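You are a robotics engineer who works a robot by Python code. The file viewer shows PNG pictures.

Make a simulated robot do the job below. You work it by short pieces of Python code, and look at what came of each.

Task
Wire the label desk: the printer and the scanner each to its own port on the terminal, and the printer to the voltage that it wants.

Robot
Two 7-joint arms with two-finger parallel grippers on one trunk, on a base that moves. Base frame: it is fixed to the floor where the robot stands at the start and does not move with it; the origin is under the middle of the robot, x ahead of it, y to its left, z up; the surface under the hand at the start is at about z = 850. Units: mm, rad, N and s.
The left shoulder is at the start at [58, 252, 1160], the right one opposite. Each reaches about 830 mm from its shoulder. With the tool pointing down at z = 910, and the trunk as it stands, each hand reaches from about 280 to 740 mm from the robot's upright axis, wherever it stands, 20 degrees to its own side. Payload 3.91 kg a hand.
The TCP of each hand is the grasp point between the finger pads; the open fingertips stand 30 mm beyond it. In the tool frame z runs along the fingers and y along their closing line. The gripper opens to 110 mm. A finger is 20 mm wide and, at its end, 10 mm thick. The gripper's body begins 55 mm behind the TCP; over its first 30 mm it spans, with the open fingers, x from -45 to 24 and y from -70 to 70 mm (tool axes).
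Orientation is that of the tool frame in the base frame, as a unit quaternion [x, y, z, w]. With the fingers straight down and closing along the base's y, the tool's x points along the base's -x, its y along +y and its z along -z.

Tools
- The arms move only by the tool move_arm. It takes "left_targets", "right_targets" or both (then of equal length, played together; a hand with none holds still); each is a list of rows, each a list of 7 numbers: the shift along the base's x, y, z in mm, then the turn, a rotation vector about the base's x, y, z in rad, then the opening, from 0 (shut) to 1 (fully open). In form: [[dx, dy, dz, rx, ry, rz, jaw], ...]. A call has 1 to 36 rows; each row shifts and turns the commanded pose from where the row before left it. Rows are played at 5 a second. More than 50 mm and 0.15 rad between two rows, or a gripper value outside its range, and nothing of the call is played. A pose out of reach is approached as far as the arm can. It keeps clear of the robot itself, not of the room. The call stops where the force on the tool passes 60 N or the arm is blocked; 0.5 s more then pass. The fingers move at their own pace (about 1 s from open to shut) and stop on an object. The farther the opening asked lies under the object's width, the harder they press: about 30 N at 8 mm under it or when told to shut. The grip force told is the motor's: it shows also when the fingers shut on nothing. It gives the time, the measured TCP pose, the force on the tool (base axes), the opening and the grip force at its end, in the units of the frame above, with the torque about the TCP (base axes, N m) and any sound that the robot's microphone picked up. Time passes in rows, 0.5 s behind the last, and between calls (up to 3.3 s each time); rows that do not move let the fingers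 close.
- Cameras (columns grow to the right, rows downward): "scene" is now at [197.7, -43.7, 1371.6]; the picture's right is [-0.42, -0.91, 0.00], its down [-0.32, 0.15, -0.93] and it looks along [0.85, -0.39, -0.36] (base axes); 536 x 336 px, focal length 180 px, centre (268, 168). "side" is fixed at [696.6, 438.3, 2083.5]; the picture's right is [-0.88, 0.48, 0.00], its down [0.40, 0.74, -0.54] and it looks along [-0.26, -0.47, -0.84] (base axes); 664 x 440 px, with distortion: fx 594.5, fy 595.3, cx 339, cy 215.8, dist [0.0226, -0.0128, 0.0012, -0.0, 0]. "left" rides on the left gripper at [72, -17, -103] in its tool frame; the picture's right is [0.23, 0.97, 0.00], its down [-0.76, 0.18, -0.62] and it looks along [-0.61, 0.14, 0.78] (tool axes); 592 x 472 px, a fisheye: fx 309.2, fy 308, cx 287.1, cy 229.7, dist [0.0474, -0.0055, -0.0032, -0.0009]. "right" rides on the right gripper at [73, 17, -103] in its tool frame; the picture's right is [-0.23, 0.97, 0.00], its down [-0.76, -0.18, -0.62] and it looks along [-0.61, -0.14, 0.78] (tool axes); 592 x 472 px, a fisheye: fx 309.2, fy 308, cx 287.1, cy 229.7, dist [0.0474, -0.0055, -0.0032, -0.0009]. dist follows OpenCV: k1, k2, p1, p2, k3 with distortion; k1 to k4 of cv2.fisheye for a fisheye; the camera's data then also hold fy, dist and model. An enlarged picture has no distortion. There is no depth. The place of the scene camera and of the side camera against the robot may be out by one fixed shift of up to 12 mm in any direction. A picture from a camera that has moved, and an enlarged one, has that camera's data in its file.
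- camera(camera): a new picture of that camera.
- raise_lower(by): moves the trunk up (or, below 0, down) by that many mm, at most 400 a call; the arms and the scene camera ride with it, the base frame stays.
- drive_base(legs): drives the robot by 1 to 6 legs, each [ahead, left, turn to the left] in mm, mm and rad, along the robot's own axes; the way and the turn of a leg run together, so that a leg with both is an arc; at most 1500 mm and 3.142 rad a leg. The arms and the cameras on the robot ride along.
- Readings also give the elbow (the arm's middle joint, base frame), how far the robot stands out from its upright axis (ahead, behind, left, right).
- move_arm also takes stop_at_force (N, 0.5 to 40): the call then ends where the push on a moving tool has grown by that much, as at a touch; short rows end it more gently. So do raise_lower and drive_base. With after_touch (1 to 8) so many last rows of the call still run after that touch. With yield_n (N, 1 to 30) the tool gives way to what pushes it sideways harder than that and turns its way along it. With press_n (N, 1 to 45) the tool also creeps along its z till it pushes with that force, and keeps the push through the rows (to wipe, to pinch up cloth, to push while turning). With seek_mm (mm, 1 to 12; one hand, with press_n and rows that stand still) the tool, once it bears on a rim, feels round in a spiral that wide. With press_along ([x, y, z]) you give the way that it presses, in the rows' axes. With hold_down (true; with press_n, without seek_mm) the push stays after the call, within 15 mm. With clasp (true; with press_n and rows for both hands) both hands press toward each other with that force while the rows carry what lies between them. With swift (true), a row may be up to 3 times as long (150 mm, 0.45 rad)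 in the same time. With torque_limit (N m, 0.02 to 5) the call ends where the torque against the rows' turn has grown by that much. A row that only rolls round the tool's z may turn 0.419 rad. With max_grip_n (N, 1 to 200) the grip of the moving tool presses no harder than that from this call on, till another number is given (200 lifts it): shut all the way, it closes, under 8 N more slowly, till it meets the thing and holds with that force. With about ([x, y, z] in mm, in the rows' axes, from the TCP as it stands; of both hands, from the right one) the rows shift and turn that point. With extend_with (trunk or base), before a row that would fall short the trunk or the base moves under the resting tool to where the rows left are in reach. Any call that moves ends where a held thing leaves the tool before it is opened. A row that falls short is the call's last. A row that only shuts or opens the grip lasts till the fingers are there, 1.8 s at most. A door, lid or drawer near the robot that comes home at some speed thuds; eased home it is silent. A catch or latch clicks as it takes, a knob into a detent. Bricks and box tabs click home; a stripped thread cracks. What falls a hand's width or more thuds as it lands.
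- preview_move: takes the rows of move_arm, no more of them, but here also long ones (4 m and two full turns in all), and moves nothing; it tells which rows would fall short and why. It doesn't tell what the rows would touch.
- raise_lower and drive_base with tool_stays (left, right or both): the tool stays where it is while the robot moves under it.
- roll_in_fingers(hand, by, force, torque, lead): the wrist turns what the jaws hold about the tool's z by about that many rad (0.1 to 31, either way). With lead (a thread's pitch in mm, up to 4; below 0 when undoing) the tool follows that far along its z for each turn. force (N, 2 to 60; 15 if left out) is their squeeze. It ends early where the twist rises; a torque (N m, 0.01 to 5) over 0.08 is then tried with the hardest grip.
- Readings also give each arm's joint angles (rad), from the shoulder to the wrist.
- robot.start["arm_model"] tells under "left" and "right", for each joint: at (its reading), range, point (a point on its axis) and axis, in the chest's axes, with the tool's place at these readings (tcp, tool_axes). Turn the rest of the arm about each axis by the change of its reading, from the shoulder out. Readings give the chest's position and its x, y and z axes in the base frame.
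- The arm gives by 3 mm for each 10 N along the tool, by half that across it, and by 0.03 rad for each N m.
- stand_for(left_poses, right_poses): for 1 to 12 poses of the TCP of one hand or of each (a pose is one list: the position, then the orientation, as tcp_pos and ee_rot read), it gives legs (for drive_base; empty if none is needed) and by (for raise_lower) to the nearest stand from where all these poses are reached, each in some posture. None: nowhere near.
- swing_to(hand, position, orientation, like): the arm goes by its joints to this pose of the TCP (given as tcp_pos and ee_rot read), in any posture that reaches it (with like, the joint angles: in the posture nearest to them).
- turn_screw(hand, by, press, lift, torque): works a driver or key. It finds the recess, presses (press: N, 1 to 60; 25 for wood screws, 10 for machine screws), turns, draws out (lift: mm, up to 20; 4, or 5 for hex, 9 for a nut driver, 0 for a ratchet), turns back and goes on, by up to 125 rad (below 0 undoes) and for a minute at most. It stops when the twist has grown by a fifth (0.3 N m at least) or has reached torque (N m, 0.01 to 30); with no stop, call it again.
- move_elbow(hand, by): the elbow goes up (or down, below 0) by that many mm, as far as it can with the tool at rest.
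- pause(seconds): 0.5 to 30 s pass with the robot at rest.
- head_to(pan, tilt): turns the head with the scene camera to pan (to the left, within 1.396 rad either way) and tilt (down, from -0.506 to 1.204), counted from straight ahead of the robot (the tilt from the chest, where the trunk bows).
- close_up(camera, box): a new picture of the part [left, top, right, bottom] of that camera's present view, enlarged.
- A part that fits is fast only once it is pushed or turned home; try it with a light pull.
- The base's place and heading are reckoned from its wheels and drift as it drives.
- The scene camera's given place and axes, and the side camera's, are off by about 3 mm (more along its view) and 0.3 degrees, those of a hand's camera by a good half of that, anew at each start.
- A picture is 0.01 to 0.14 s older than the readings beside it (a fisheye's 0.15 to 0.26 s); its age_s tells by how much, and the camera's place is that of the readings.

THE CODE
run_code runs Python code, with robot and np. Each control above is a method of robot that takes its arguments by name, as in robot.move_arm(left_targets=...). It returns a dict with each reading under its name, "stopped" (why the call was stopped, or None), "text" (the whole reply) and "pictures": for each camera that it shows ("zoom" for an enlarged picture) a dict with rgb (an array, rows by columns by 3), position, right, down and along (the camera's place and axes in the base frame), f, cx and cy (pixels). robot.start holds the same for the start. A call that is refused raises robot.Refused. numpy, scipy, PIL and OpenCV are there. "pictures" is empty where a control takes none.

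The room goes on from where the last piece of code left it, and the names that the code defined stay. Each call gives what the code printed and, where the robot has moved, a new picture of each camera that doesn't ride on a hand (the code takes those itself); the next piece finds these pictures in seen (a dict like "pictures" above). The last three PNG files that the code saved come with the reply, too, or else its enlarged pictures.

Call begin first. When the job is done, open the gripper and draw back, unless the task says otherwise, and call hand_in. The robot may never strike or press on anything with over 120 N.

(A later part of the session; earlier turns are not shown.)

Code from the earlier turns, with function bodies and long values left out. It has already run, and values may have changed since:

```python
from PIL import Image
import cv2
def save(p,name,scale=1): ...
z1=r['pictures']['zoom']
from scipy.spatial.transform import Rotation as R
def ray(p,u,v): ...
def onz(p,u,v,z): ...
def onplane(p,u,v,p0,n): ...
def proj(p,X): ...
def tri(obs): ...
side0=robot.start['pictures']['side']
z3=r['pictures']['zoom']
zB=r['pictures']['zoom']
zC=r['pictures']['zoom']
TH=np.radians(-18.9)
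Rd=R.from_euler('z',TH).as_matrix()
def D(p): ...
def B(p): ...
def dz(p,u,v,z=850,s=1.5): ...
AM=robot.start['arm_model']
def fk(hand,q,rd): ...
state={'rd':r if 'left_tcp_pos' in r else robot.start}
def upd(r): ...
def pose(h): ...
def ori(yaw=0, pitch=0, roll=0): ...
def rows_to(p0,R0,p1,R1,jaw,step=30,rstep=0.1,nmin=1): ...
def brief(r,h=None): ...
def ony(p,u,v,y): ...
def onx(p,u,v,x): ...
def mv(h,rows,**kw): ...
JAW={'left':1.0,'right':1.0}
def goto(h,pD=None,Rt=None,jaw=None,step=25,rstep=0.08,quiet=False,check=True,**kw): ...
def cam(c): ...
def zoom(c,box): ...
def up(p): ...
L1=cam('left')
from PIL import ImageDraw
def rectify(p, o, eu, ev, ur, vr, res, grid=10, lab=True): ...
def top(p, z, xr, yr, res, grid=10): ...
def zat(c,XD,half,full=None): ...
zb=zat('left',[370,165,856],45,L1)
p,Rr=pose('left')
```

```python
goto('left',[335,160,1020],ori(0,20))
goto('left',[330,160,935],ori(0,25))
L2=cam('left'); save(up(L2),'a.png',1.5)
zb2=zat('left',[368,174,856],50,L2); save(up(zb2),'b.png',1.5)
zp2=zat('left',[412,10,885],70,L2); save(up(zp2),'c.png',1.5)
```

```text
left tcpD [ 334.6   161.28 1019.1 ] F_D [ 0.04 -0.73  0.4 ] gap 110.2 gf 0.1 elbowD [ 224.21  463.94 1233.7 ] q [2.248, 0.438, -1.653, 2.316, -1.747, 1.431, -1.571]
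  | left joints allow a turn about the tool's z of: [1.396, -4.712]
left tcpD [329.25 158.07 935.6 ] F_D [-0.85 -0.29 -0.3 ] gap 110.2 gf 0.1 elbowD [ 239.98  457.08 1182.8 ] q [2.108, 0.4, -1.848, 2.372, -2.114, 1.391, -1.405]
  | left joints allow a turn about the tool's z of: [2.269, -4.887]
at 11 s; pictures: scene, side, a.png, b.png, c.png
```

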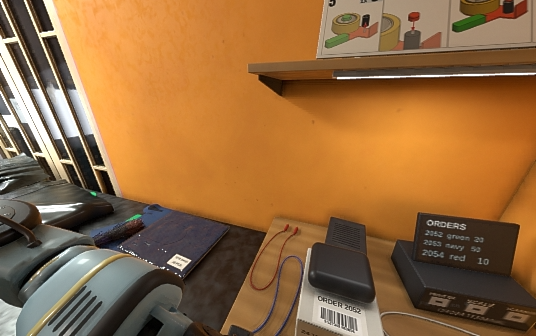

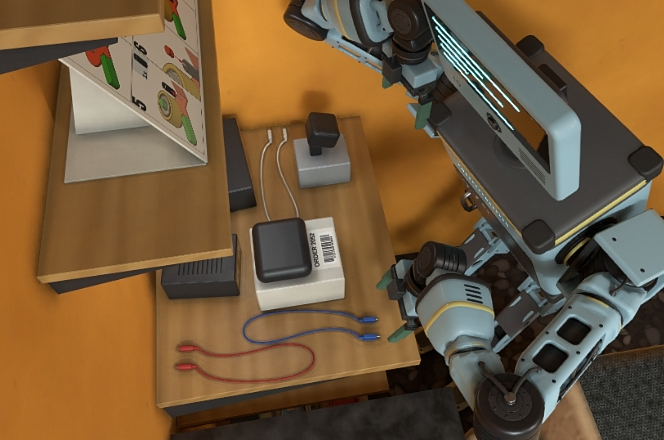

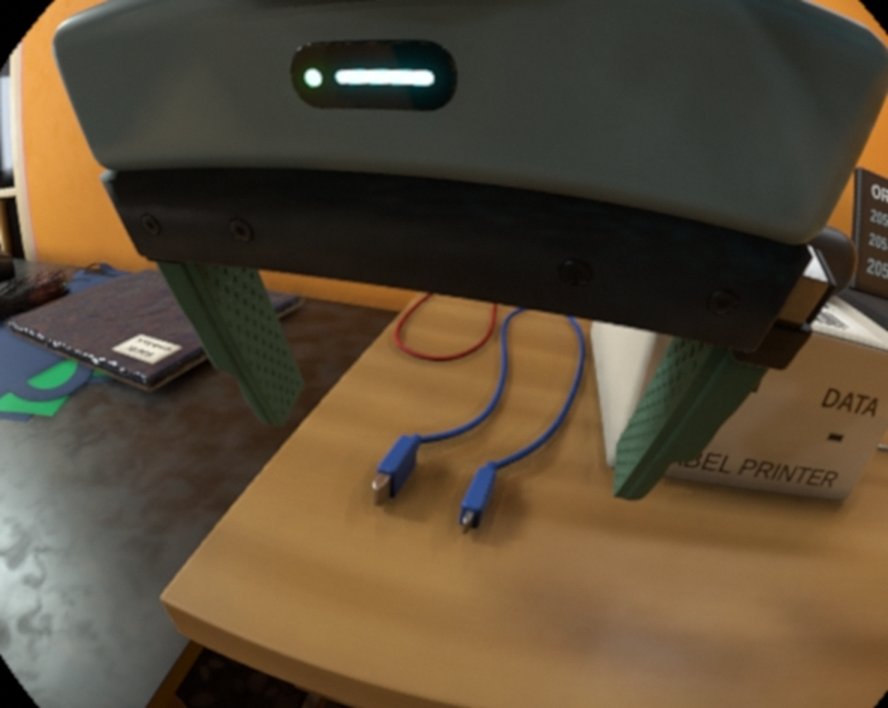

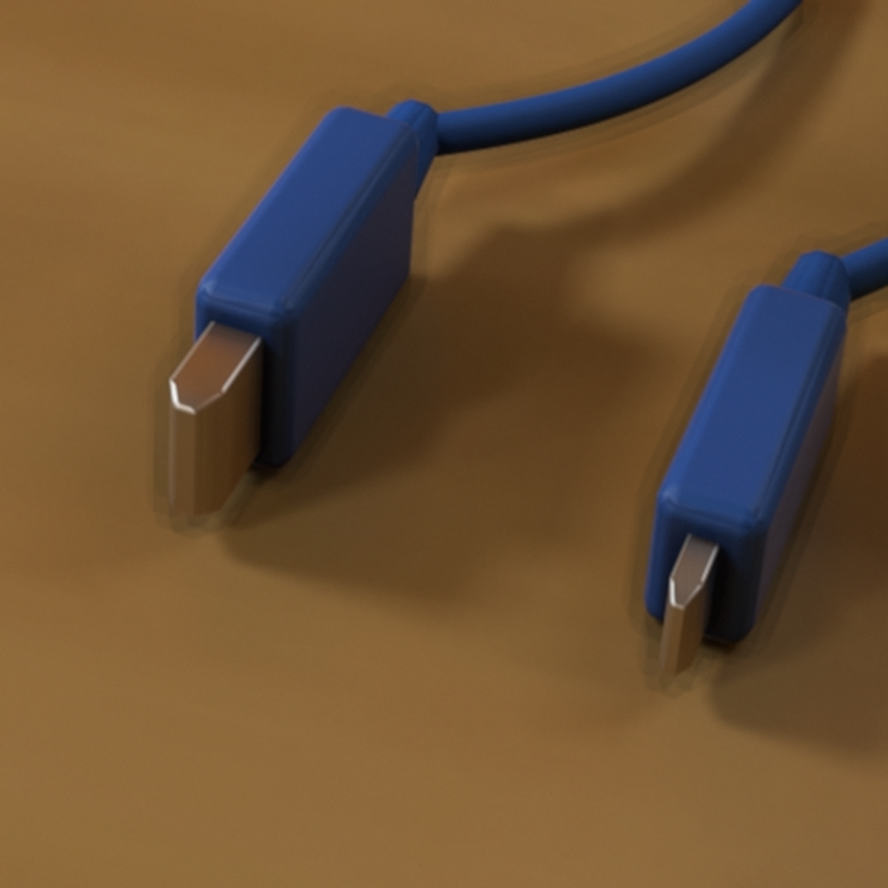

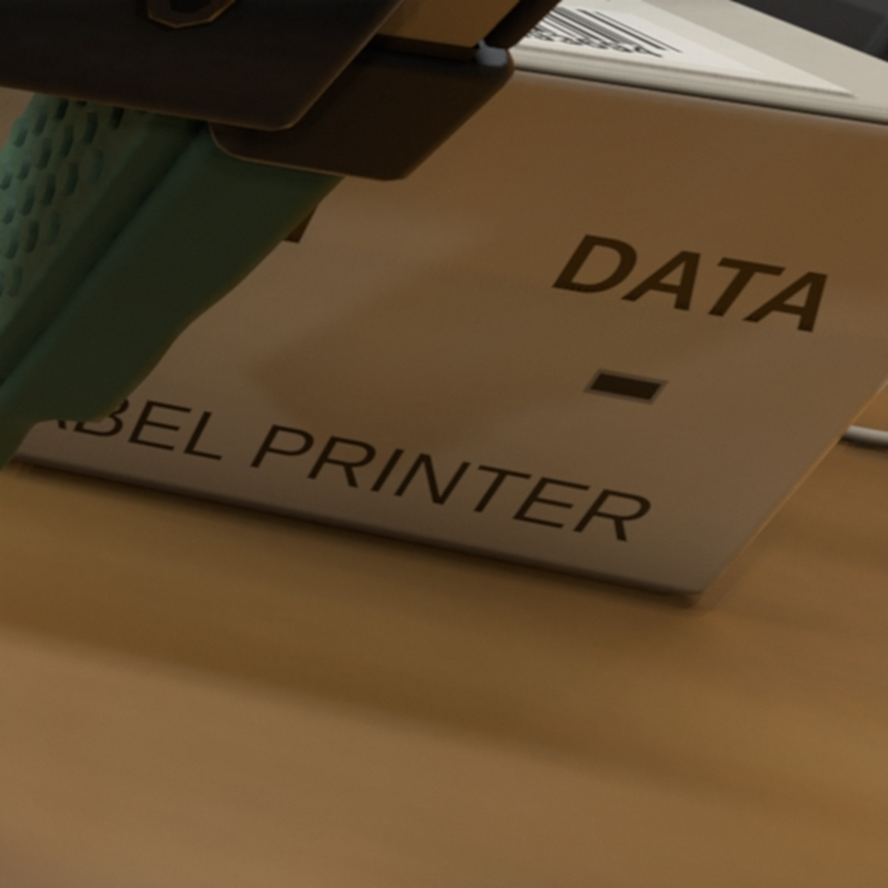

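```python
def px(p,U,V,s=1.5,rot=True):
    H,W=p['rgb'].shape[:2]; u=(U+.5)/s-.5; v=(V+.5)/s-.5
    if rot: u=W-1-u; v=H-1-v
    return (p,u,v)
def T(*obs):
    X,e=tri(obs); return D(X),e
print('A tip top',T(px(zb,693,259,rot=False),px(zb2,184,405)))
print('C tip top',T(px(zb,394,118,rot=False),px(zb2,679,604)))
goto('left',[325,20,940],ori(0,25))
L3=cam('left'); save(up(L3),'a.png',1.5)
zp3=zat('left',[415,10,885],110,L3); save(up(zp3),'b.png',1.5)
print(T(px(zp2,626,386),px(zp3,626,386)))
```

```text
A tip top (array([356.07, 192.7 , 862.48]), [0.76, 0.76])
C tip top (array([351.62, 152.82, 858.81]), [1.1, 1.1])
left tcpD [326.54  20.58 939.4 ] F_D [ 1.65 -0.49 -0.1 ] gap 110.2 gf 0.0 elbowD [ 303.87  319.87 1169.2 ] q [2.061, -0.059, -1.751, 2.128, -2.033, 1.52, -1.241]
  | left joints allow a turn about the tool's z of: [1.92, -4.538]
(array([409.69, -28.29, 900.6 ]), [3.12, 3.12])
at 12 s; pictures: scene, side, a.png, b.png
```

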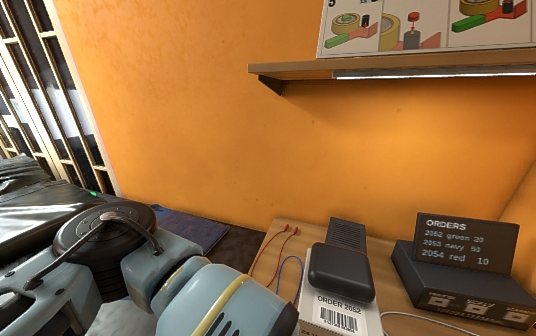

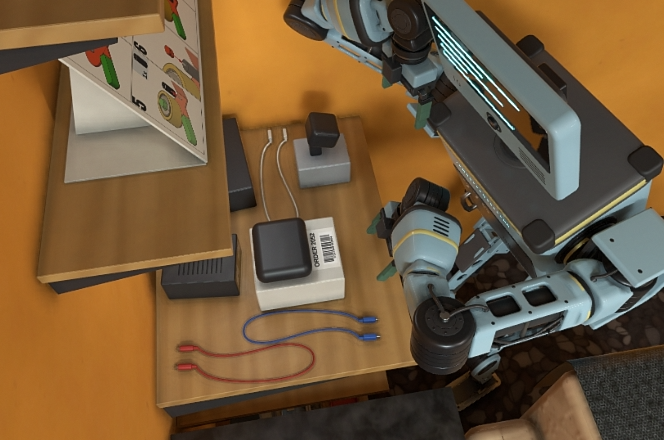

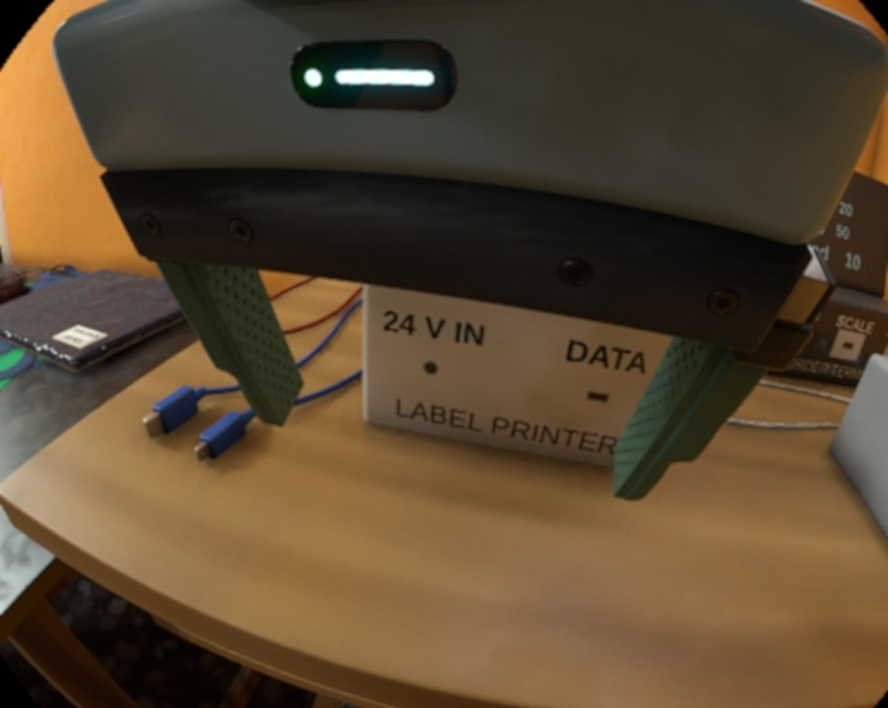

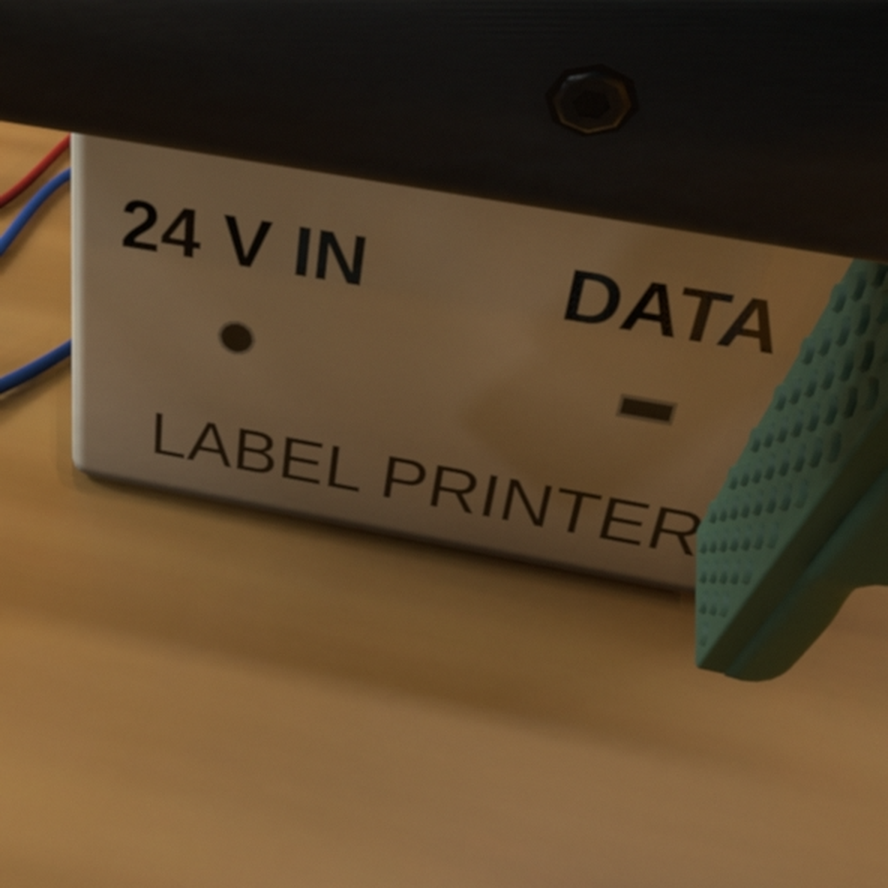

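```python
print('printer data',T(px(zp2,626,386),px(zp3,647,409)))
sd=cam('side')
z=zoom('side',[380,220,664,440]); zS=z; save(z,'a.png',1.5)
print(state['rd']['stands out'])
for uv in [(545,375),(520,400),(600,362),(664,340)]:
    print(uv,[D(onz(side0,*uv,zz)) for zz in (0,450,650,800)])
save(top(sd,0,(-500,600),(-500,900),0.65,100),'b.png')
```

```text
printer data (array([415.65, -34.24, 895.34]), [1.29, 1.29])
[459.0, 283.0, 310.0, 545.0]
(545, 375) [array([-310.56,  108.1 ,    0.  ]), array([-131.8 ,  223.05,  450.  ]), array([-52.36, 274.13, 650.  ]), array([  7.23, 312.45, 800.  ])]
(520, 400) [array([-194.83,  177.51,    0.  ]), array([-41.08, 277.47, 450.  ]), array([ 27.26, 321.89, 650.  ]), array([ 78.51, 355.21, 800.  ])]
(600, 362) [array([-520.5,   94.7,    0. ]), array([-296.41,  212.54,  450.  ]), array([-196.81,  264.91,  650.  ]), array([-122.11,  304.2 ,  800.  ])]
(664, 340) [array([-782.51,   54.16,    0.  ]), array([-501.82,  180.76,  450.  ]), array([-377.07,  237.03,  650.  ]), array([-283.51,  279.23,  800.  ])]
at 12 s; pictures: a.png, b.png
```

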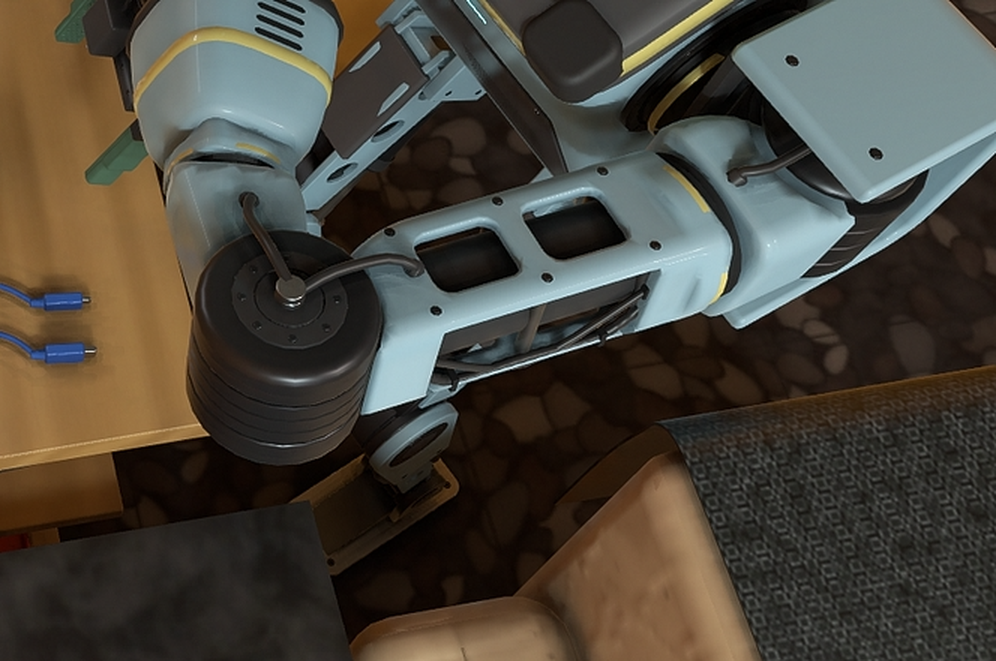

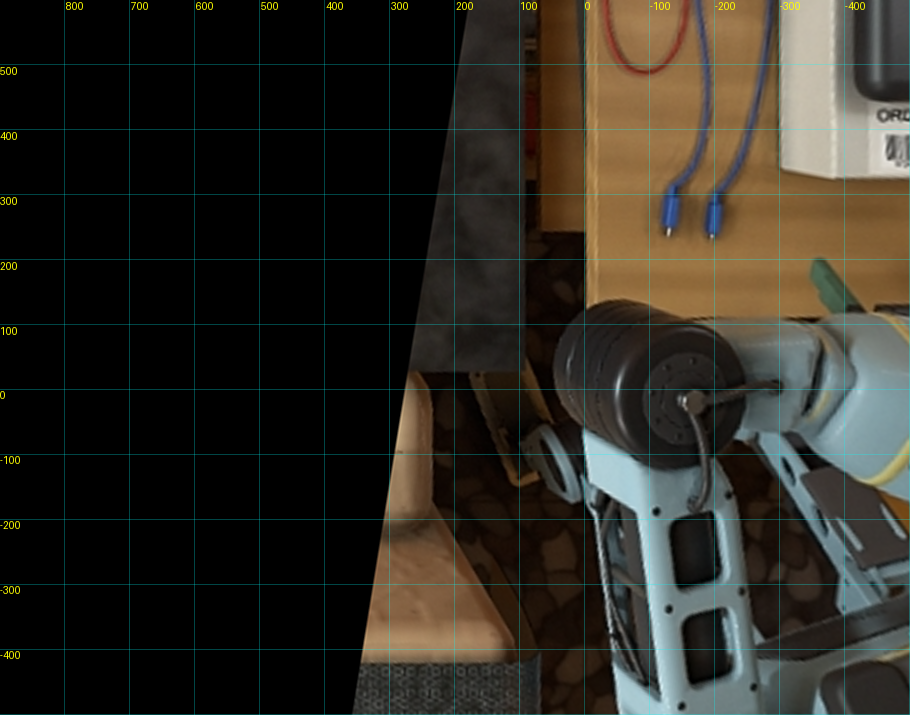

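```python
print('term FL bot',D(onz(z1,192,288,850)),'FR bot',D(onz(z1,378,248,850)))
print('term FL top',ony(z1,195,232,-196),'BL top',ony(z1,135,130,-196))
print('screen TL',ony(z1,165,50,-210),'BL',ony(z1,172,172,-210))
sc=cam('scene')
zt=zoom('scene',[380,200,536,336]); save(zt,'a.png',1.8)
zs=zoom('side',[240,100,370,200]); save(zs,'b.png',1.5)
print('scanner head',T(px(zB,622,160,rot=False),(zC,160/1.5,130/1.5)))
print('scanner base top BL',T(px(zB,540,358,rot=False),(zC,340/1.5,408/1.5)))
print('printer top FL',T((L1,377/1.5,82/1.5),(z3,764/1.5,40/1.5)))
```

```text
term FL bot [ 596.08 -201.64  850.  ] FR bot [ 622.48 -430.77  850.  ]
term FL top [ 596.76 -196.    926.94] BL top [ 788.65 -196.    902.27]
screen TL [ 751.79 -210.   1044.27] BL [ 693.5  -210.    914.89]
scanner head (array([ 410.71, -441.08,  796.16]), [14.22, 14.22])
scanner base top BL (array([ 472.15, -223.37,  934.5 ]), [1.77, 1.77])
printer top FL (array([408.59,  93.17, 965.72]), [6.54, 6.54])
at 12 s; pictures: a.png, b.png
```

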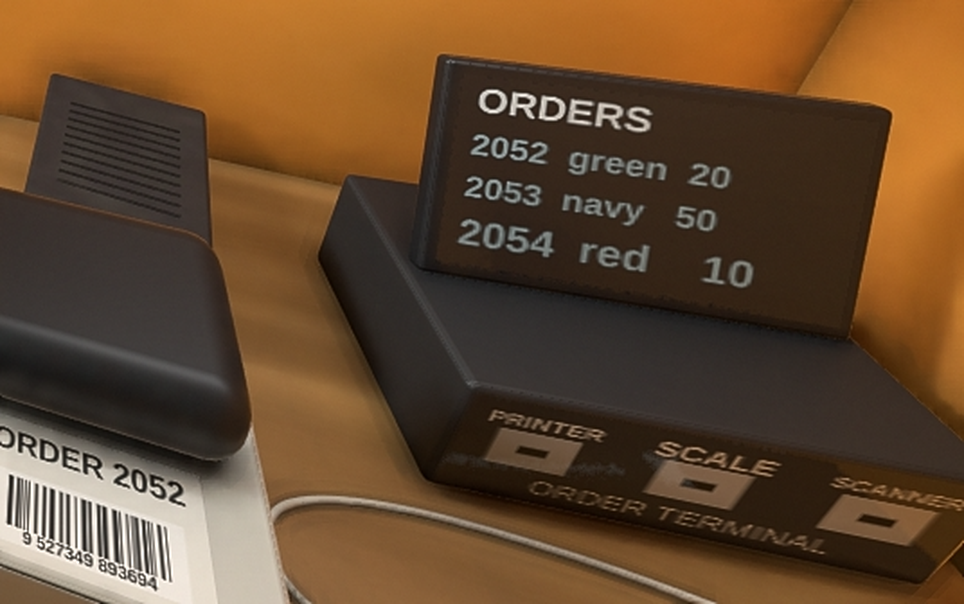

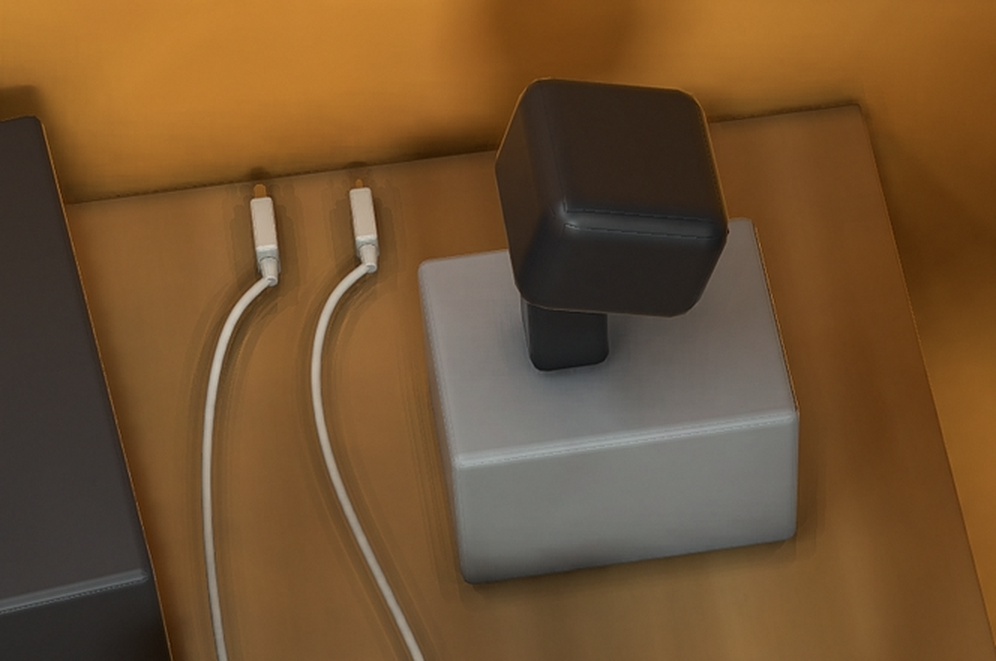

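```python
goto('left',[340,80,1050],ori(0,15),quiet=True)
goto('left',[480,60,1080],ori(-20,5),quiet=True)
goto('left',[540,-90,1070],ori(-20,0))
L4=cam('left'); save(up(L4),'a.png',1.5)
zq4=zat('left',[635,-40,885],60,L4); save(up(zq4),'b.png',1.5)
zt4=zat('left',[595,-310,890],90,L4); save(up(zt4),'c.png',1.5)
```

```text
PREVIEW: left hand would fall short: row 3, 4, 5, 6, 7 (row 3: the arm would meet the robot's body; short by 18.0 mm and 0.017 rad; no clear posture reaches the last pose from here; it does with the base 0.0 mm ahead and -200.0 to the left; with extend_with the robot looks for a place from which the rows are in reach)
Traceback (most recent call last):
  File "code15", line 4, in <module>
    goto('left',[540,-90,1070],ori(-20,0))
    ~~~~^^^^^^^^^^^^^^^^^^^^^^^^^^^^^^^^^^
  File "code8", line 17, in goto
    print('PREVIEW:',pv['text']); raise RuntimeError('would fall short')
                                  ^^^^^^^^^^^^^^^^^^^^^^^^^^^^^^^^^^^^^^
RuntimeError: would fall short
at 16 s; pictures: scene, side
```

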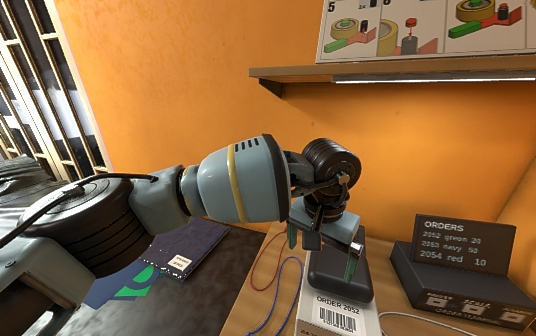

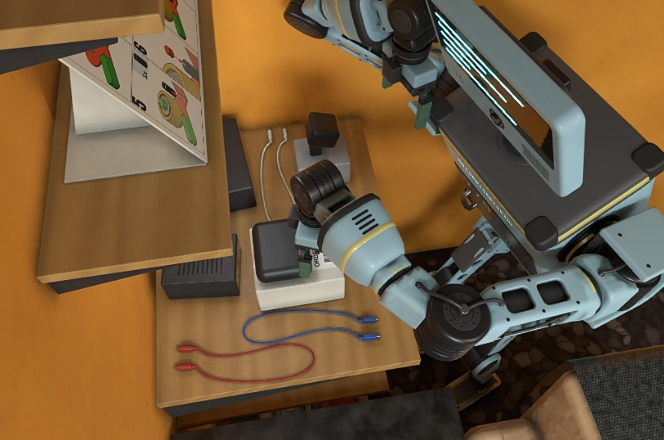

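```python
rd=state['rd']; print(rd['text'])
from scipy.optimize import least_squares
def chest_at(xD,yD,hd,z=None,rd=None):
    # robot at desk position, heading hd (deg, desk frame), same trunk as now
    rd=rd or state['rd']; x0,y0,h0=rd['robot x, y, heading']
    Rr=R.from_euler('z',TH+np.radians(hd)-h0).as_matrix()
    c=Rr@(np.array(rd['chest position'])-[x0,y0,0])+B([xD,yD,0])
    if z is not None: c[2]=z
    return {'chest position':c,'chest axes':(Rr@np.array(rd['chest axes']).T).T}
def ik(h,pD,Rt,rd,q0,elbow=None,w=0.02):
    rng=np.array(AM[h]['range']); lo=rng[:,0]+.06; hi=rng[:,1]-.06
    p=B(pD); Rm=Rt.as_matrix()
    def f(q):
        t,ax,pts=fk(h,q,rd)
        e=np.r_[t-p,200*R.from_matrix(ax@Rm.T).as_rotvec()]
        if elbow is not None: e=np.r_[e,w*(D(pts[3])-elbow)]
        else: e=np.r_[e,0.3*(q-q0)]
        return e
    s=least_squares(f,np.clip(q0,lo+1e-3,hi-1e-3),bounds=(lo,hi),max_nfev=60)
    t,ax,pts=fk(h,s.x,rd)
    return s.x,np.linalg.norm(f(s.x)[:6]),np.array([D(x) for x in pts])
qR=np.array(rd['right_joint angles']); qL=np.array(rd['left_joint angles'])
for st in [(7,2,18.9),(0,30,0),(30,60,10)]:
    c=chest_at(*st)
    print('stand',st)
    for n,pD,Rt in [('tS',[590,-385,920],ori(5,0)),('tS15',[585,-385,920],ori(5,20)),('tP',[575,-235,920],ori(5,0)),('sc',[330,-275,920],ori(0,0)),('wh',[510,-350,880],ori(-90,0))]:
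        q,e,pts=ik('right',pD,Rt,c,qR,elbow=np.array([300,-150,1400]))
        print(' ',n,q,round(e,1),'elbow',pts[3])
```

```text
t: 15.6
left_tcp_pos: [472.3, -99.9, 1078.6]
left_ee_rot: [0.333, 0.942, -0.013, 0.041]
left_wrist_force: [0.4, 0.1, -0.6]
left_wrist_torque: [0.03, -0.01, -0.01]
left_finger_gap: 110.2
left_gripper_force: 0.0
left_joint angles: [2.157, -0.051, -1.461, 1.342, -1.489, 1.644, -2.417]
left_elbow: [381.8, 205.4, 1220.8]
right_tcp_pos: [214.4, -206.5, 1253.6]
right_ee_rot: [0.0, 1.0, 0.0, 0.001]
right_wrist_force: [0.1, -0.9, 0.5]
right_wrist_torque: [0.0, -0.02, -0.02]
right_finger_gap: 110.1
right_gripper_force: 0.1
right_joint angles: [2.447, 0.778, -0.873, 2.269, -0.572, 2.005, -1.285]
right_elbow: [274.2, -467.8, 1291.7]
left joints allow a turn about the tool's z of: [0.524, -5.411]
trunk travel left (down, up): [-422.0, 92.0]
robot x, y, heading: [7.0, 0.4, 0.001]
stands out: [526.0, 280.0, 310.0, 546.0]
chest position: [38.0, 0.3, 1171.0]
chest axes: [[0.913, -0.0001, -0.408], [0.0, 1.0, -0.0002], [0.408, 0.0002, 0.913]]
head pan, tilt: [-0.002, 0.394]
stand (7, 2, 18.9)
  tS [ 2.65  1.37 -2.51  1.61 -1.45  1.28 -2.73] 0.2 elbow [ 316.58 -499.38 1195.32]
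  tS15 [-0.11  2.39 -0.44  1.88 -0.83  0.18 -2.94] 0.3 elbow [ 345.15 -398.24 1352.64]
  tP [ 2.57  1.06 -2.51  1.81 -1.38  1.11 -2.33] 0.2 elbow [ 379.54 -434.91 1240.38]
  sc [ 0.    2.51 -0.42  2.45 -1.11  0.38 -2.36] 47.0 elbow [ 326.03 -374.82 1389.7 ]
  wh [ 2.63  1.56 -2.51  1.96 -1.68  1.3  -0.84] 0.3 elbow [ 271.52 -525.64 1155.74]
stand (0, 30, 0)
  tS [ 2.21  0.78 -2.17  1.17 -1.24  1.23 -2.94] 0.7 elbow [ 300.07 -439.22 1201.97]
  tS15 [ 2.46  0.89 -2.51  1.52 -1.37  0.72 -2.73] 0.2 elbow [ 258.86 -469.94 1241.9 ]
  tP [ 2.41  0.46 -2.51  1.4  -0.97  0.98 -2.67] 0.1 elbow [ 337.55 -355.65 1265.87]
  sc [ 2.63  1.14 -2.51  2.39 -1.65  1.16 -2.  ] 0.3 elbow [ 187.22 -517.59 1235.64]
  wh [ 2.41  0.84 -2.51  1.61 -1.26  0.97 -1.03] 0.2 elbow [ 273.83 -458.23 1236.4 ]
stand (30, 60, 10)
  tS [ 2.54  1.17 -2.51  1.48 -1.31  1.18 -2.9 ] 0.1 elbow [ 309.07 -451.01 1219.04]
  tS15 [ 2.66  1.44 -2.51  1.76 -1.68  0.97 -2.72] 0.2 elbow [ 241.11 -491.45 1182.4 ]
  tP [ 2.54  0.94 -2.51  1.74 -1.31  1.07 -2.47] 0.1 elbow [ 356.67 -400.54 1251.84]
  sc [ 0.03  2.51 -0.43  2.45 -1.23  0.37 -2.41] 28.3 elbow [ 281.08 -362.8  1392.9 ]
  wh [ 2.56  1.38 -2.51  1.85 -1.57  1.18 -0.98] 0.2 elbow [ 257.82 -484.28 1186.17]
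at 16 s; pictures: none, as the robot has not moved
```

```python
goto('left',[400,200,1060],ori(60,0),quiet=True)
goto('left',[330,260,1030],ori(180,0))
Lb1=cam('left'); save(up(Lb1),'a.png',1.5)
goto('left',[330,200,1030],ori(200,15))
Lb2=cam('left'); save(up(Lb2),'b.png',1.5)
```

```text
left tcpD [ 329.85  259.11 1030.1 ] F_D [ 0.13 -0.69 -0.5 ] gap 110.2 gf 0.0 elbowD [ 167.29  522.46 1229.9 ] q [2.26, 0.684, -1.669, 2.138, -1.363, 1.518, 1.112]
  | left joints allow a turn about the tool's z of: [4.014, -1.92]
left tcpD [ 329.55  198.87 1030.8 ] F_D [-0.69 -0.45 -0.3 ] gap 110.2 gf 0.1 elbowD [ 212.94  477.73 1231.7 ] q [2.253, 0.492, -1.682, 1.957, -1.103, 1.531, 1.442]
  | left joints allow a turn about the tool's z of: [4.538, -2.269]
at 27 s; pictures: scene, side, a.png, b.png
```

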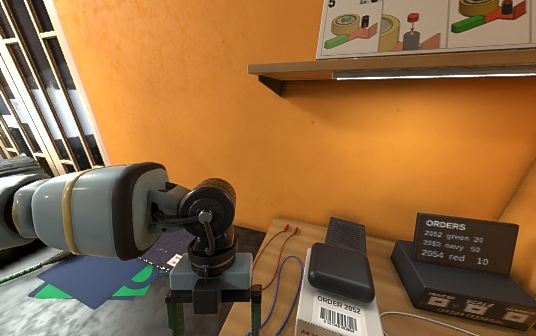

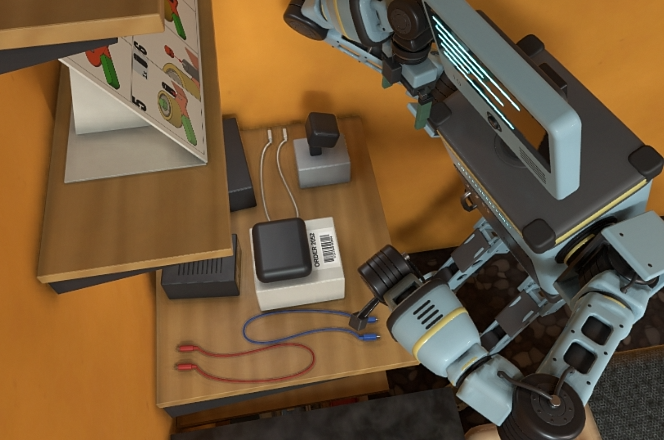

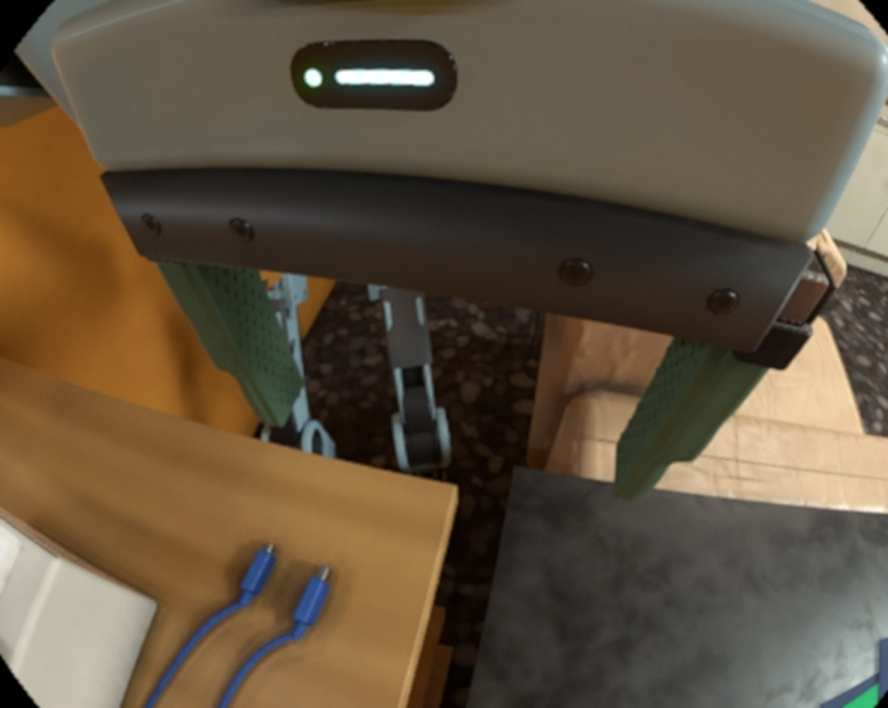

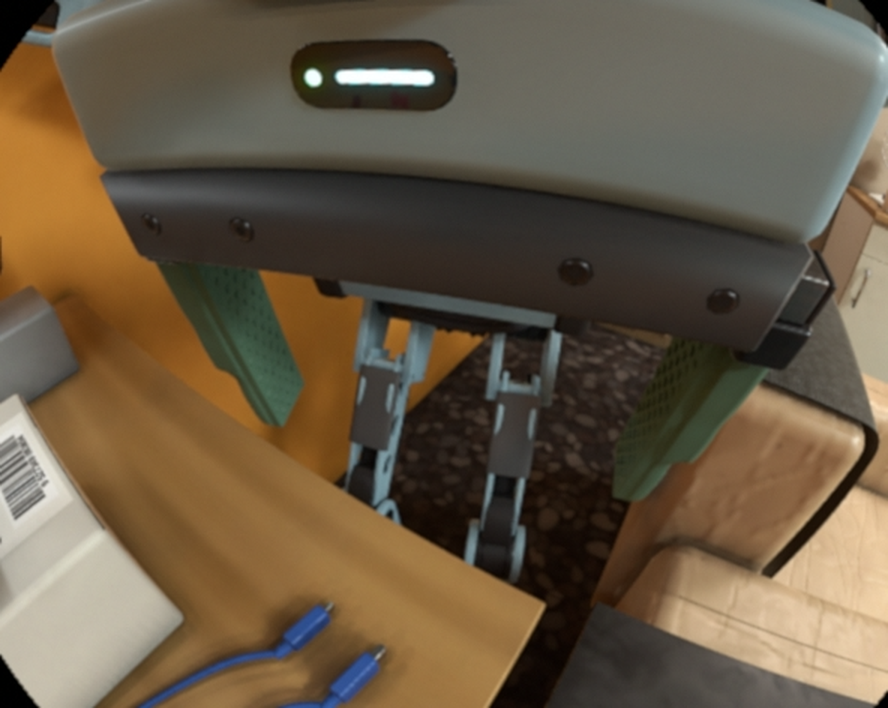

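```python
print('left knee',T(px(Lb1,422,445),px(Lb2,497,555)), T(px(Lb2,497,555),px(zS,410,430,rot=False)))
print('sofa arm corner',T(px(Lb2,765,388),px(zS,672,440,rot=False)))
print('sofa cushion',T(px(Lb1,585,393),px(Lb2,680,547)))
print('sofa bottom',[D(onz(*px(Lb1,*uv),0)) for uv in [(545,320),(528,460)]],[D(onz(*px(Lb2,*uv),0)) for uv in [(630,505),(597,590)]])
print('black table corner',T(px(Lb1,515,467),px(Lb2,598,603)))
print('wall foot',[D(onz(*px(Lb2,*uv),0)) for uv in [(480,340),(410,412)]])
print('desk corner',T(px(Lb1,457,487),px(Lb2,545,603)))
print('foot',[D(onz(*px(zS,*uv,rot=False),15)) for uv in [(458,490),(330,575),(280,500)]])
zl=zoom('left',[230,40,430,300]); save(up(zl),'a.png',1.5)
zr=zoom('right',[150,0,450,120]); save(up(zr),'b.png',1.5)
save(cam('right'),'c.png',1.5)
```

```text
left knee (array([154.42, 172.72, 647.9 ]), [3.3, 3.3]) (array([ -9.43, 128.05, 353.9 ]), [7.57, 7.57])
sofa arm corner (array([ -9.55, 340.94, 885.3 ]), [15.76, 15.76])
sofa cushion (array([ 79.4 , 348.62, 707.57]), [2.04, 2.04])
sofa bottom [array([-725.1 ,  316.26,    0.  ]), array([-189.03,  333.69,    0.  ])] [array([-582.1 ,  332.76,    0.  ]), array([-257.88,  342.96,    0.  ])]
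black table corner (array([216.19, 283.63, 764.08]), [1.85, 1.85])
wall foot [array([-1074.32,  -490.41,     0.  ]), array([-533.94, -460.88,    0.  ])]
desk corner (array([279.35, 246.18, 844.76]), [2.16, 2.16])
foot [array([-141.9 ,  114.22,   15.  ]), array([ 30.7 , 183.48,  15.  ]), array([64.73, 91.52, 15.  ])]
at 27 s; pictures: a.png, b.png, c.png
```

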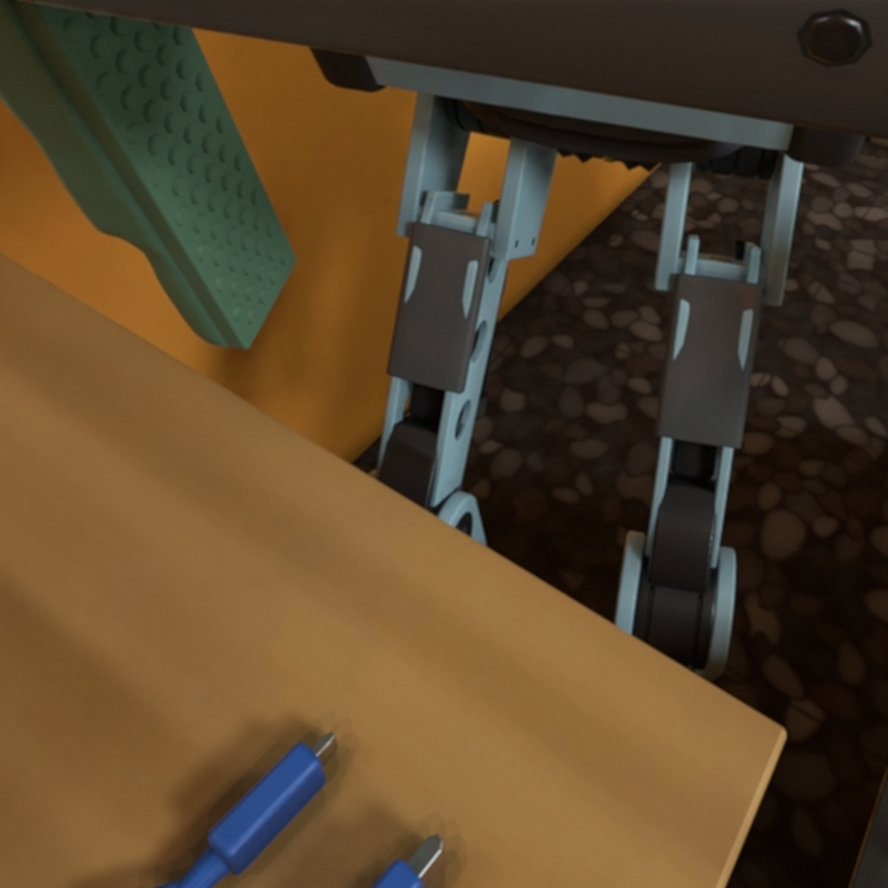

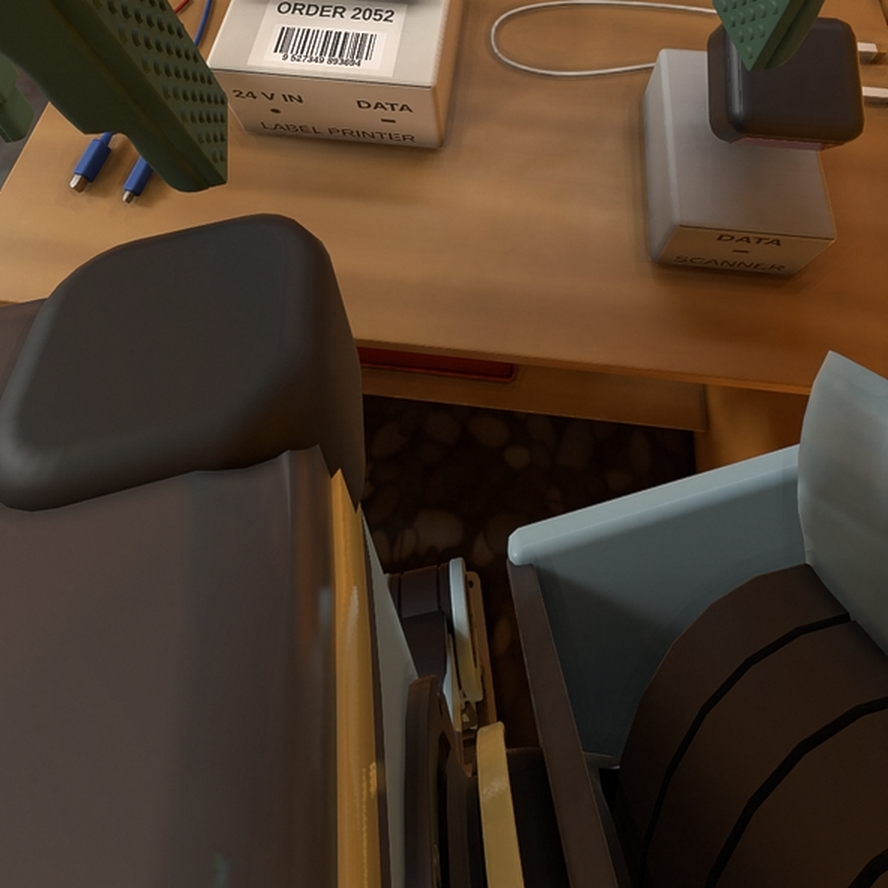

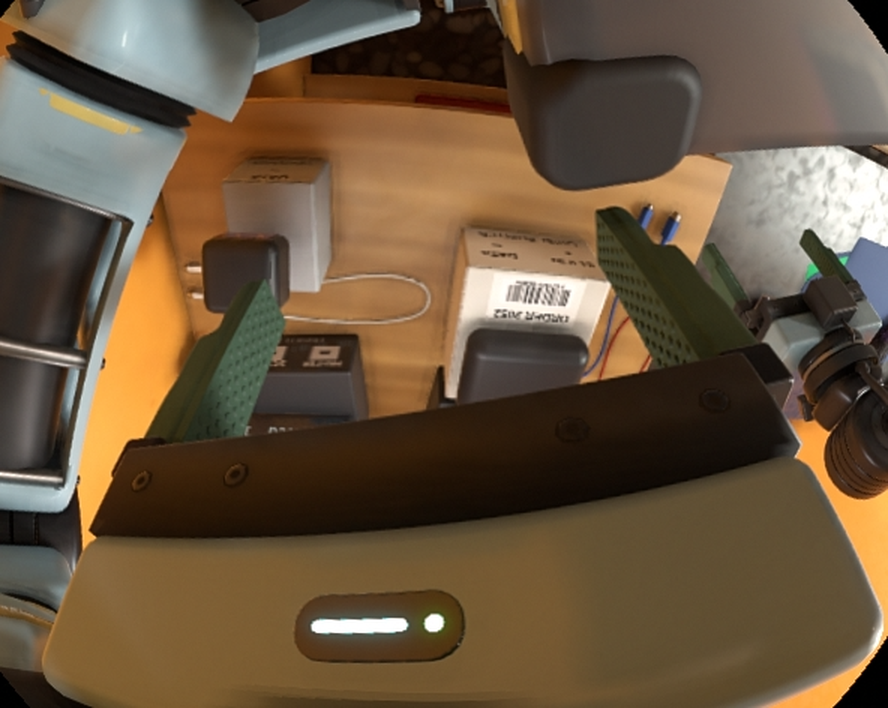

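```python
rd=state['rd']; qR=np.array(rd['right_joint angles'])
c=chest_at(-215,75,18.9)
def chain(h,q,c):
    t,ax,pts=fk(h,q,c)
    camp=t+ax@np.array([80,17 if h=='right' else -17,-103])
    return dict(sh=D(pts[1]),el=D(pts[3]),wr=D(pts[5]),tcp=D(t),tip=D(t+30*ax[:,2]),cam=D(camp))
def inchest(pD,c):
    return np.array(c['chest axes'])@(B(pD)-np.array(c['chest position']))
way=[qR,np.array([1.8,0.55,-0.5,2.2,-0.4,1.3,-1.2]),np.array([0.9,0.35,-0.2,2.0,-0.3,0.6,-1.2]),np.array([0.0,0.2,0.0,1.6,-0.2,0.3,-1.2]),np.array([0.05,0.15,0,0.75,0,0.2,-1.2])]
for a,b in zip(way[:-1],way[1:]):
    for s_ in (0,.5,1):
        q=a+(b-a)*s_; ch=chain('right',q,c)
        print(q.round(1),{k:v.round().tolist() for k,v in ch.items() if k in('el','wr','tip','cam')},'tipC',inchest(ch['tip'],c).round())
```

```text
[ 2.5  0.8 -0.9  2.3 -0.6  2.  -1.3] {'el': [192.0, -281.0, 1289.0], 'wr': [50.0, -55.0, 1445.0], 'tip': [50.0, -55.0, 1225.0], 'cam': [-31.0, -65.0, 1358.0]} tipC [ 135. -208.  127.]
[ 2.1  0.7 -0.7  2.2 -0.5  1.7 -1.2] {'el': [231.0, -240.0, 1217.0], 'wr': [106.0, -39.0, 1415.0], 'tip': [-9.0, 10.0, 1233.0], 'cam': [-9.0, -41.0, 1381.0]} tipC [  99. -128.  119.]
[ 1.8  0.6 -0.5  2.2 -0.4  1.3 -1.2] {'el': [243.0, -207.0, 1125.0], 'wr': [164.0, -32.0, 1367.0], 'tip': [-31.0, 44.0, 1299.0], 'cam': [51.0, -36.0, 1406.0]} tipC [ 63. -88. 175.]
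[ 1.8  0.6 -0.5  2.2 -0.4  1.3 -1.2] {'el': [243.0, -207.0, 1125.0], 'wr': [164.0, -32.0, 1367.0], 'tip': [-31.0, 44.0, 1299.0], 'cam': [51.0, -36.0, 1406.0]} tipC [ 63. -88. 175.]
[ 1.4  0.4 -0.4  2.1 -0.4  1.  -1.2] {'el': [204.0, -192.0, 996.0], 'wr': [253.0, -24.0, 1250.0], 'tip': [86.0, 78.0, 1350.0], 'cam': [203.0, -26.0, 1358.0]} tipC [153. -94. 272.]
[ 0.9  0.4 -0.2  2.  -0.3  0.6 -1.2] {'el': [110.0, -196.0, 890.0], 'wr': [291.0, -40.0, 1086.0], 'tip': [277.0, 80.0, 1270.0], 'cam': [335.0, -45.0, 1197.0]} tipC [ 351. -153.  275.]
[ 0.9  0.4 -0.2  2.  -0.3  0.6 -1.2] {'el': [110.0, -196.0, 890.0], 'wr': [291.0, -40.0, 1086.0], 'tip': [277.0, 80.0, 1270.0], 'cam': [335.0, -45.0, 1197.0]} tipC [ 351. -153.  275.]
[ 0.4  0.3 -0.1  1.8 -0.2  0.4 -1.2] {'el': [-22.0, -219.0, 837.0], 'wr': [252.0, -82.0, 874.0], 'tip': [385.0, 43.0, 996.0], 'cam': [359.0, -94.0, 926.0]} tipC [ 547. -223.   65.]
[ 0.   0.2  0.   1.6 -0.2  0.3 -1.2] {'el': [-166.0, -245.0, 849.0], 'wr': [92.0, -161.0, 701.0], 'tip': [288.0, -66.0, 674.0], 'cam': [202.0, -197.0, 674.0]} tipC [ 566. -296. -281.]
[ 0.   0.2  0.   1.6 -0.2  0.3 -1.2] {'el': [-166.0, -245.0, 849.0], 'wr': [92.0, -161.0, 701.0], 'tip': [288.0, -66.0, 674.0], 'cam': [202.0, -197.0, 674.0]} tipC [ 566. -296. -281.]
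[ 0.   0.2  0.   1.2 -0.1  0.2 -1.2] {'el': [-162.0, -235.0, 845.0], 'wr': [29.0, -197.0, 605.0], 'tip': [206.0, -137.0, 489.0], 'cam': [111.0, -251.0, 538.0]} tipC [ 552. -336. -491.]
[ 0.   0.2  0.   0.8  0.   0.2 -1.2] {'el': [-158.0, -225.0, 841.0], 'wr': [-67.0, -232.0, 546.0], 'tip': [52.0, -212.0, 362.0], 'cam': [-28.0, -305.0, 459.0]} tipC [ 451. -358. -677.]
at 27 s; pictures: none, as the robot has not moved
```

```python
q=qR.copy(); WQ=[qR]
for pD,Rt,el in [([120,-110,1130],ori(19,0),[170,-290,1130]),([150,-130,980],ori(19,15),[40,-290,900]),([150,-150,800],ori(19,25),[-100,-270,850]),([90,-190,580],ori(19,25),[-200,-250,860]),([-10,-230,420],ori(19,15),[-190,-240,850])]:
    q,e,pts=ik('right',pD,Rt,c,q,elbow=np.array(el)); WQ.append(q); print(q,round(e,1),pts[3])
for a,b in zip(WQ[:-1],WQ[1:]):
    for s_ in (.25,.5,.75,1):
        q=a+(b-a)*s_; ch=chain('right',q,c)
        print({k:v.round().tolist() for k,v in ch.items() if k in('el','wr','tip','cam')},'camC',inchest(ch['cam'],c).round())
```

```text
[ 2.16  1.21 -1.01  2.45 -0.94  1.95 -1.75] 8.0 [ 144.13 -388.44 1195.12]
[ 0.82  1.14 -0.16  2.45 -1.66  1.95 -2.17] 62.3 [  90.13 -404.64 1034.94]
[-0.14  0.43  0.21  2.45 -2.68  1.46 -2.94] 25.9 [-167.84 -329.4   890.23]
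[-0.33  0.48 -0.03  1.88 -2.8   0.66 -2.94] 14.2 [-207.2  -349.53  921.73]
[-0.12  0.42 -0.31  1.17 -2.8   0.28 -2.94] 9.8 [-171.73 -313.15  881.07]
{'el': [189.0, -309.0, 1262.0], 'wr': [78.0, -67.0, 1417.0], 'tip': [75.0, -62.0, 1197.0], 'cam': [-5.0, -74.0, 1331.0]} camC [  38. -209.  199.]
{'el': [179.0, -337.0, 1236.0], 'wr': [100.0, -80.0, 1387.0], 'tip': [97.0, -74.0, 1167.0], 'cam': [18.0, -86.0, 1301.0]} camC [  66. -227.  179.]
{'el': [164.0, -364.0, 1214.0], 'wr': [118.0, -93.0, 1356.0], 'tip': [113.0, -90.0, 1136.0], 'cam': [35.0, -101.0, 1270.0]} camC [  89. -247.  155.]
{'el': [144.0, -388.0, 1195.0], 'wr': [129.0, -108.0, 1324.0], 'tip': [124.0, -109.0, 1104.0], 'cam': [46.0, -119.0, 1239.0]} camC [ 107. -267.  129.]
{'el': [151.0, -385.0, 1152.0], 'wr': [152.0, -109.0, 1290.0], 'tip': [149.0, -99.0, 1070.0], 'cam': [70.0, -119.0, 1204.0]} camC [ 142. -275.  107.]
{'el': [144.0, -387.0, 1108.0], 'wr': [170.0, -115.0, 1253.0], 'tip': [170.0, -96.0, 1034.0], 'cam': [90.0, -123.0, 1165.0]} camC [ 174. -285.   79.]
{'el': [123.0, -393.0, 1067.0], 'wr': [183.0, -128.0, 1213.0], 'tip': [186.0, -105.0, 994.0], 'cam': [104.0, -133.0, 1123.0]} camC [ 200. -299.   45.]
{'el': [90.0, -405.0, 1035.0], 'wr': [189.0, -146.0, 1171.0], 'tip': [196.0, -127.0, 952.0], 'cam': [111.0, -149.0, 1081.0]} camC [ 219. -317.    7.]
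{'el': [58.0, -386.0, 972.0], 'wr': [186.0, -144.0, 1115.0], 'tip': [207.0, -91.0, 902.0], 'cam': [115.0, -138.0, 1019.0]} camC [ 252. -307.  -46.]
{'el': [-1.0, -368.0, 921.0], 'wr': [170.0, -150.0, 1058.0], 'tip': [211.0, -78.0, 854.0], 'cam': [108.0, -135.0, 957.0]} camC [ 273. -303. -105.]
{'el': [-79.0, -350.0, 892.0], 'wr': [141.0, -165.0, 1004.0], 'tip': [204.0, -97.0, 804.0], 'cam': [89.0, -147.0, 897.0]} camC [ 278. -308. -168.]
{'el': [-168.0, -329.0, 890.0], 'wr': [97.0, -186.0, 957.0], 'tip': [177.0, -148.0, 755.0], 'cam': [53.0, -179.0, 846.0]} camC [ 259. -326. -233.]
{'el': [-178.0, -335.0, 897.0], 'wr': [96.0, -192.0, 904.0], 'tip': [175.0, -152.0, 703.0], 'cam': [52.0, -183.0, 793.0]} camC [ 279. -329. -282.]
{'el': [-188.0, -340.0, 905.0], 'wr': [83.0, -202.0, 851.0], 'tip': [163.0, -160.0, 650.0], 'cam': [39.0, -191.0, 740.0]} camC [ 288. -333. -336.]
{'el': [-198.0, -345.0, 913.0], 'wr': [58.0, -214.0, 800.0], 'tip': [138.0, -172.0, 599.0], 'cam': [15.0, -203.0, 689.0]} camC [ 284. -337. -394.]
{'el': [-207.0, -350.0, 922.0], 'wr': [23.0, -231.0, 753.0], 'tip': [103.0, -188.0, 553.0], 'cam': [-21.0, -221.0, 643.0]} camC [ 269. -342. -453.]
{'el': [-199.0, -341.0, 911.0], 'wr': [9.0, -235.0, 708.0], 'tip': [81.0, -195.0, 505.0], 'cam': [-39.0, -225.0, 600.0]} camC [ 269. -341. -500.]
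{'el': [-191.0, -332.0, 900.0], 'wr': [-9.0, -240.0, 668.0], 'tip': [55.0, -204.0, 461.0], 'cam': [-61.0, -232.0, 561.0]} camC [ 264. -340. -544.]
{'el': [-181.0, -323.0, 890.0], 'wr': [-29.0, -247.0, 632.0], 'tip': [27.0, -214.0, 422.0], 'cam': [-86.0, -241.0, 527.0]} camC [ 255. -340. -586.]
{'el': [-172.0, -313.0, 881.0], 'wr': [-51.0, -256.0, 603.0], 'tip': [-2.0, -229.0, 390.0], 'cam': [-111.0, -254.0, 499.0]} camC [ 241. -344. -623.]
at 27 s; pictures: none, as the robot has not moved
```

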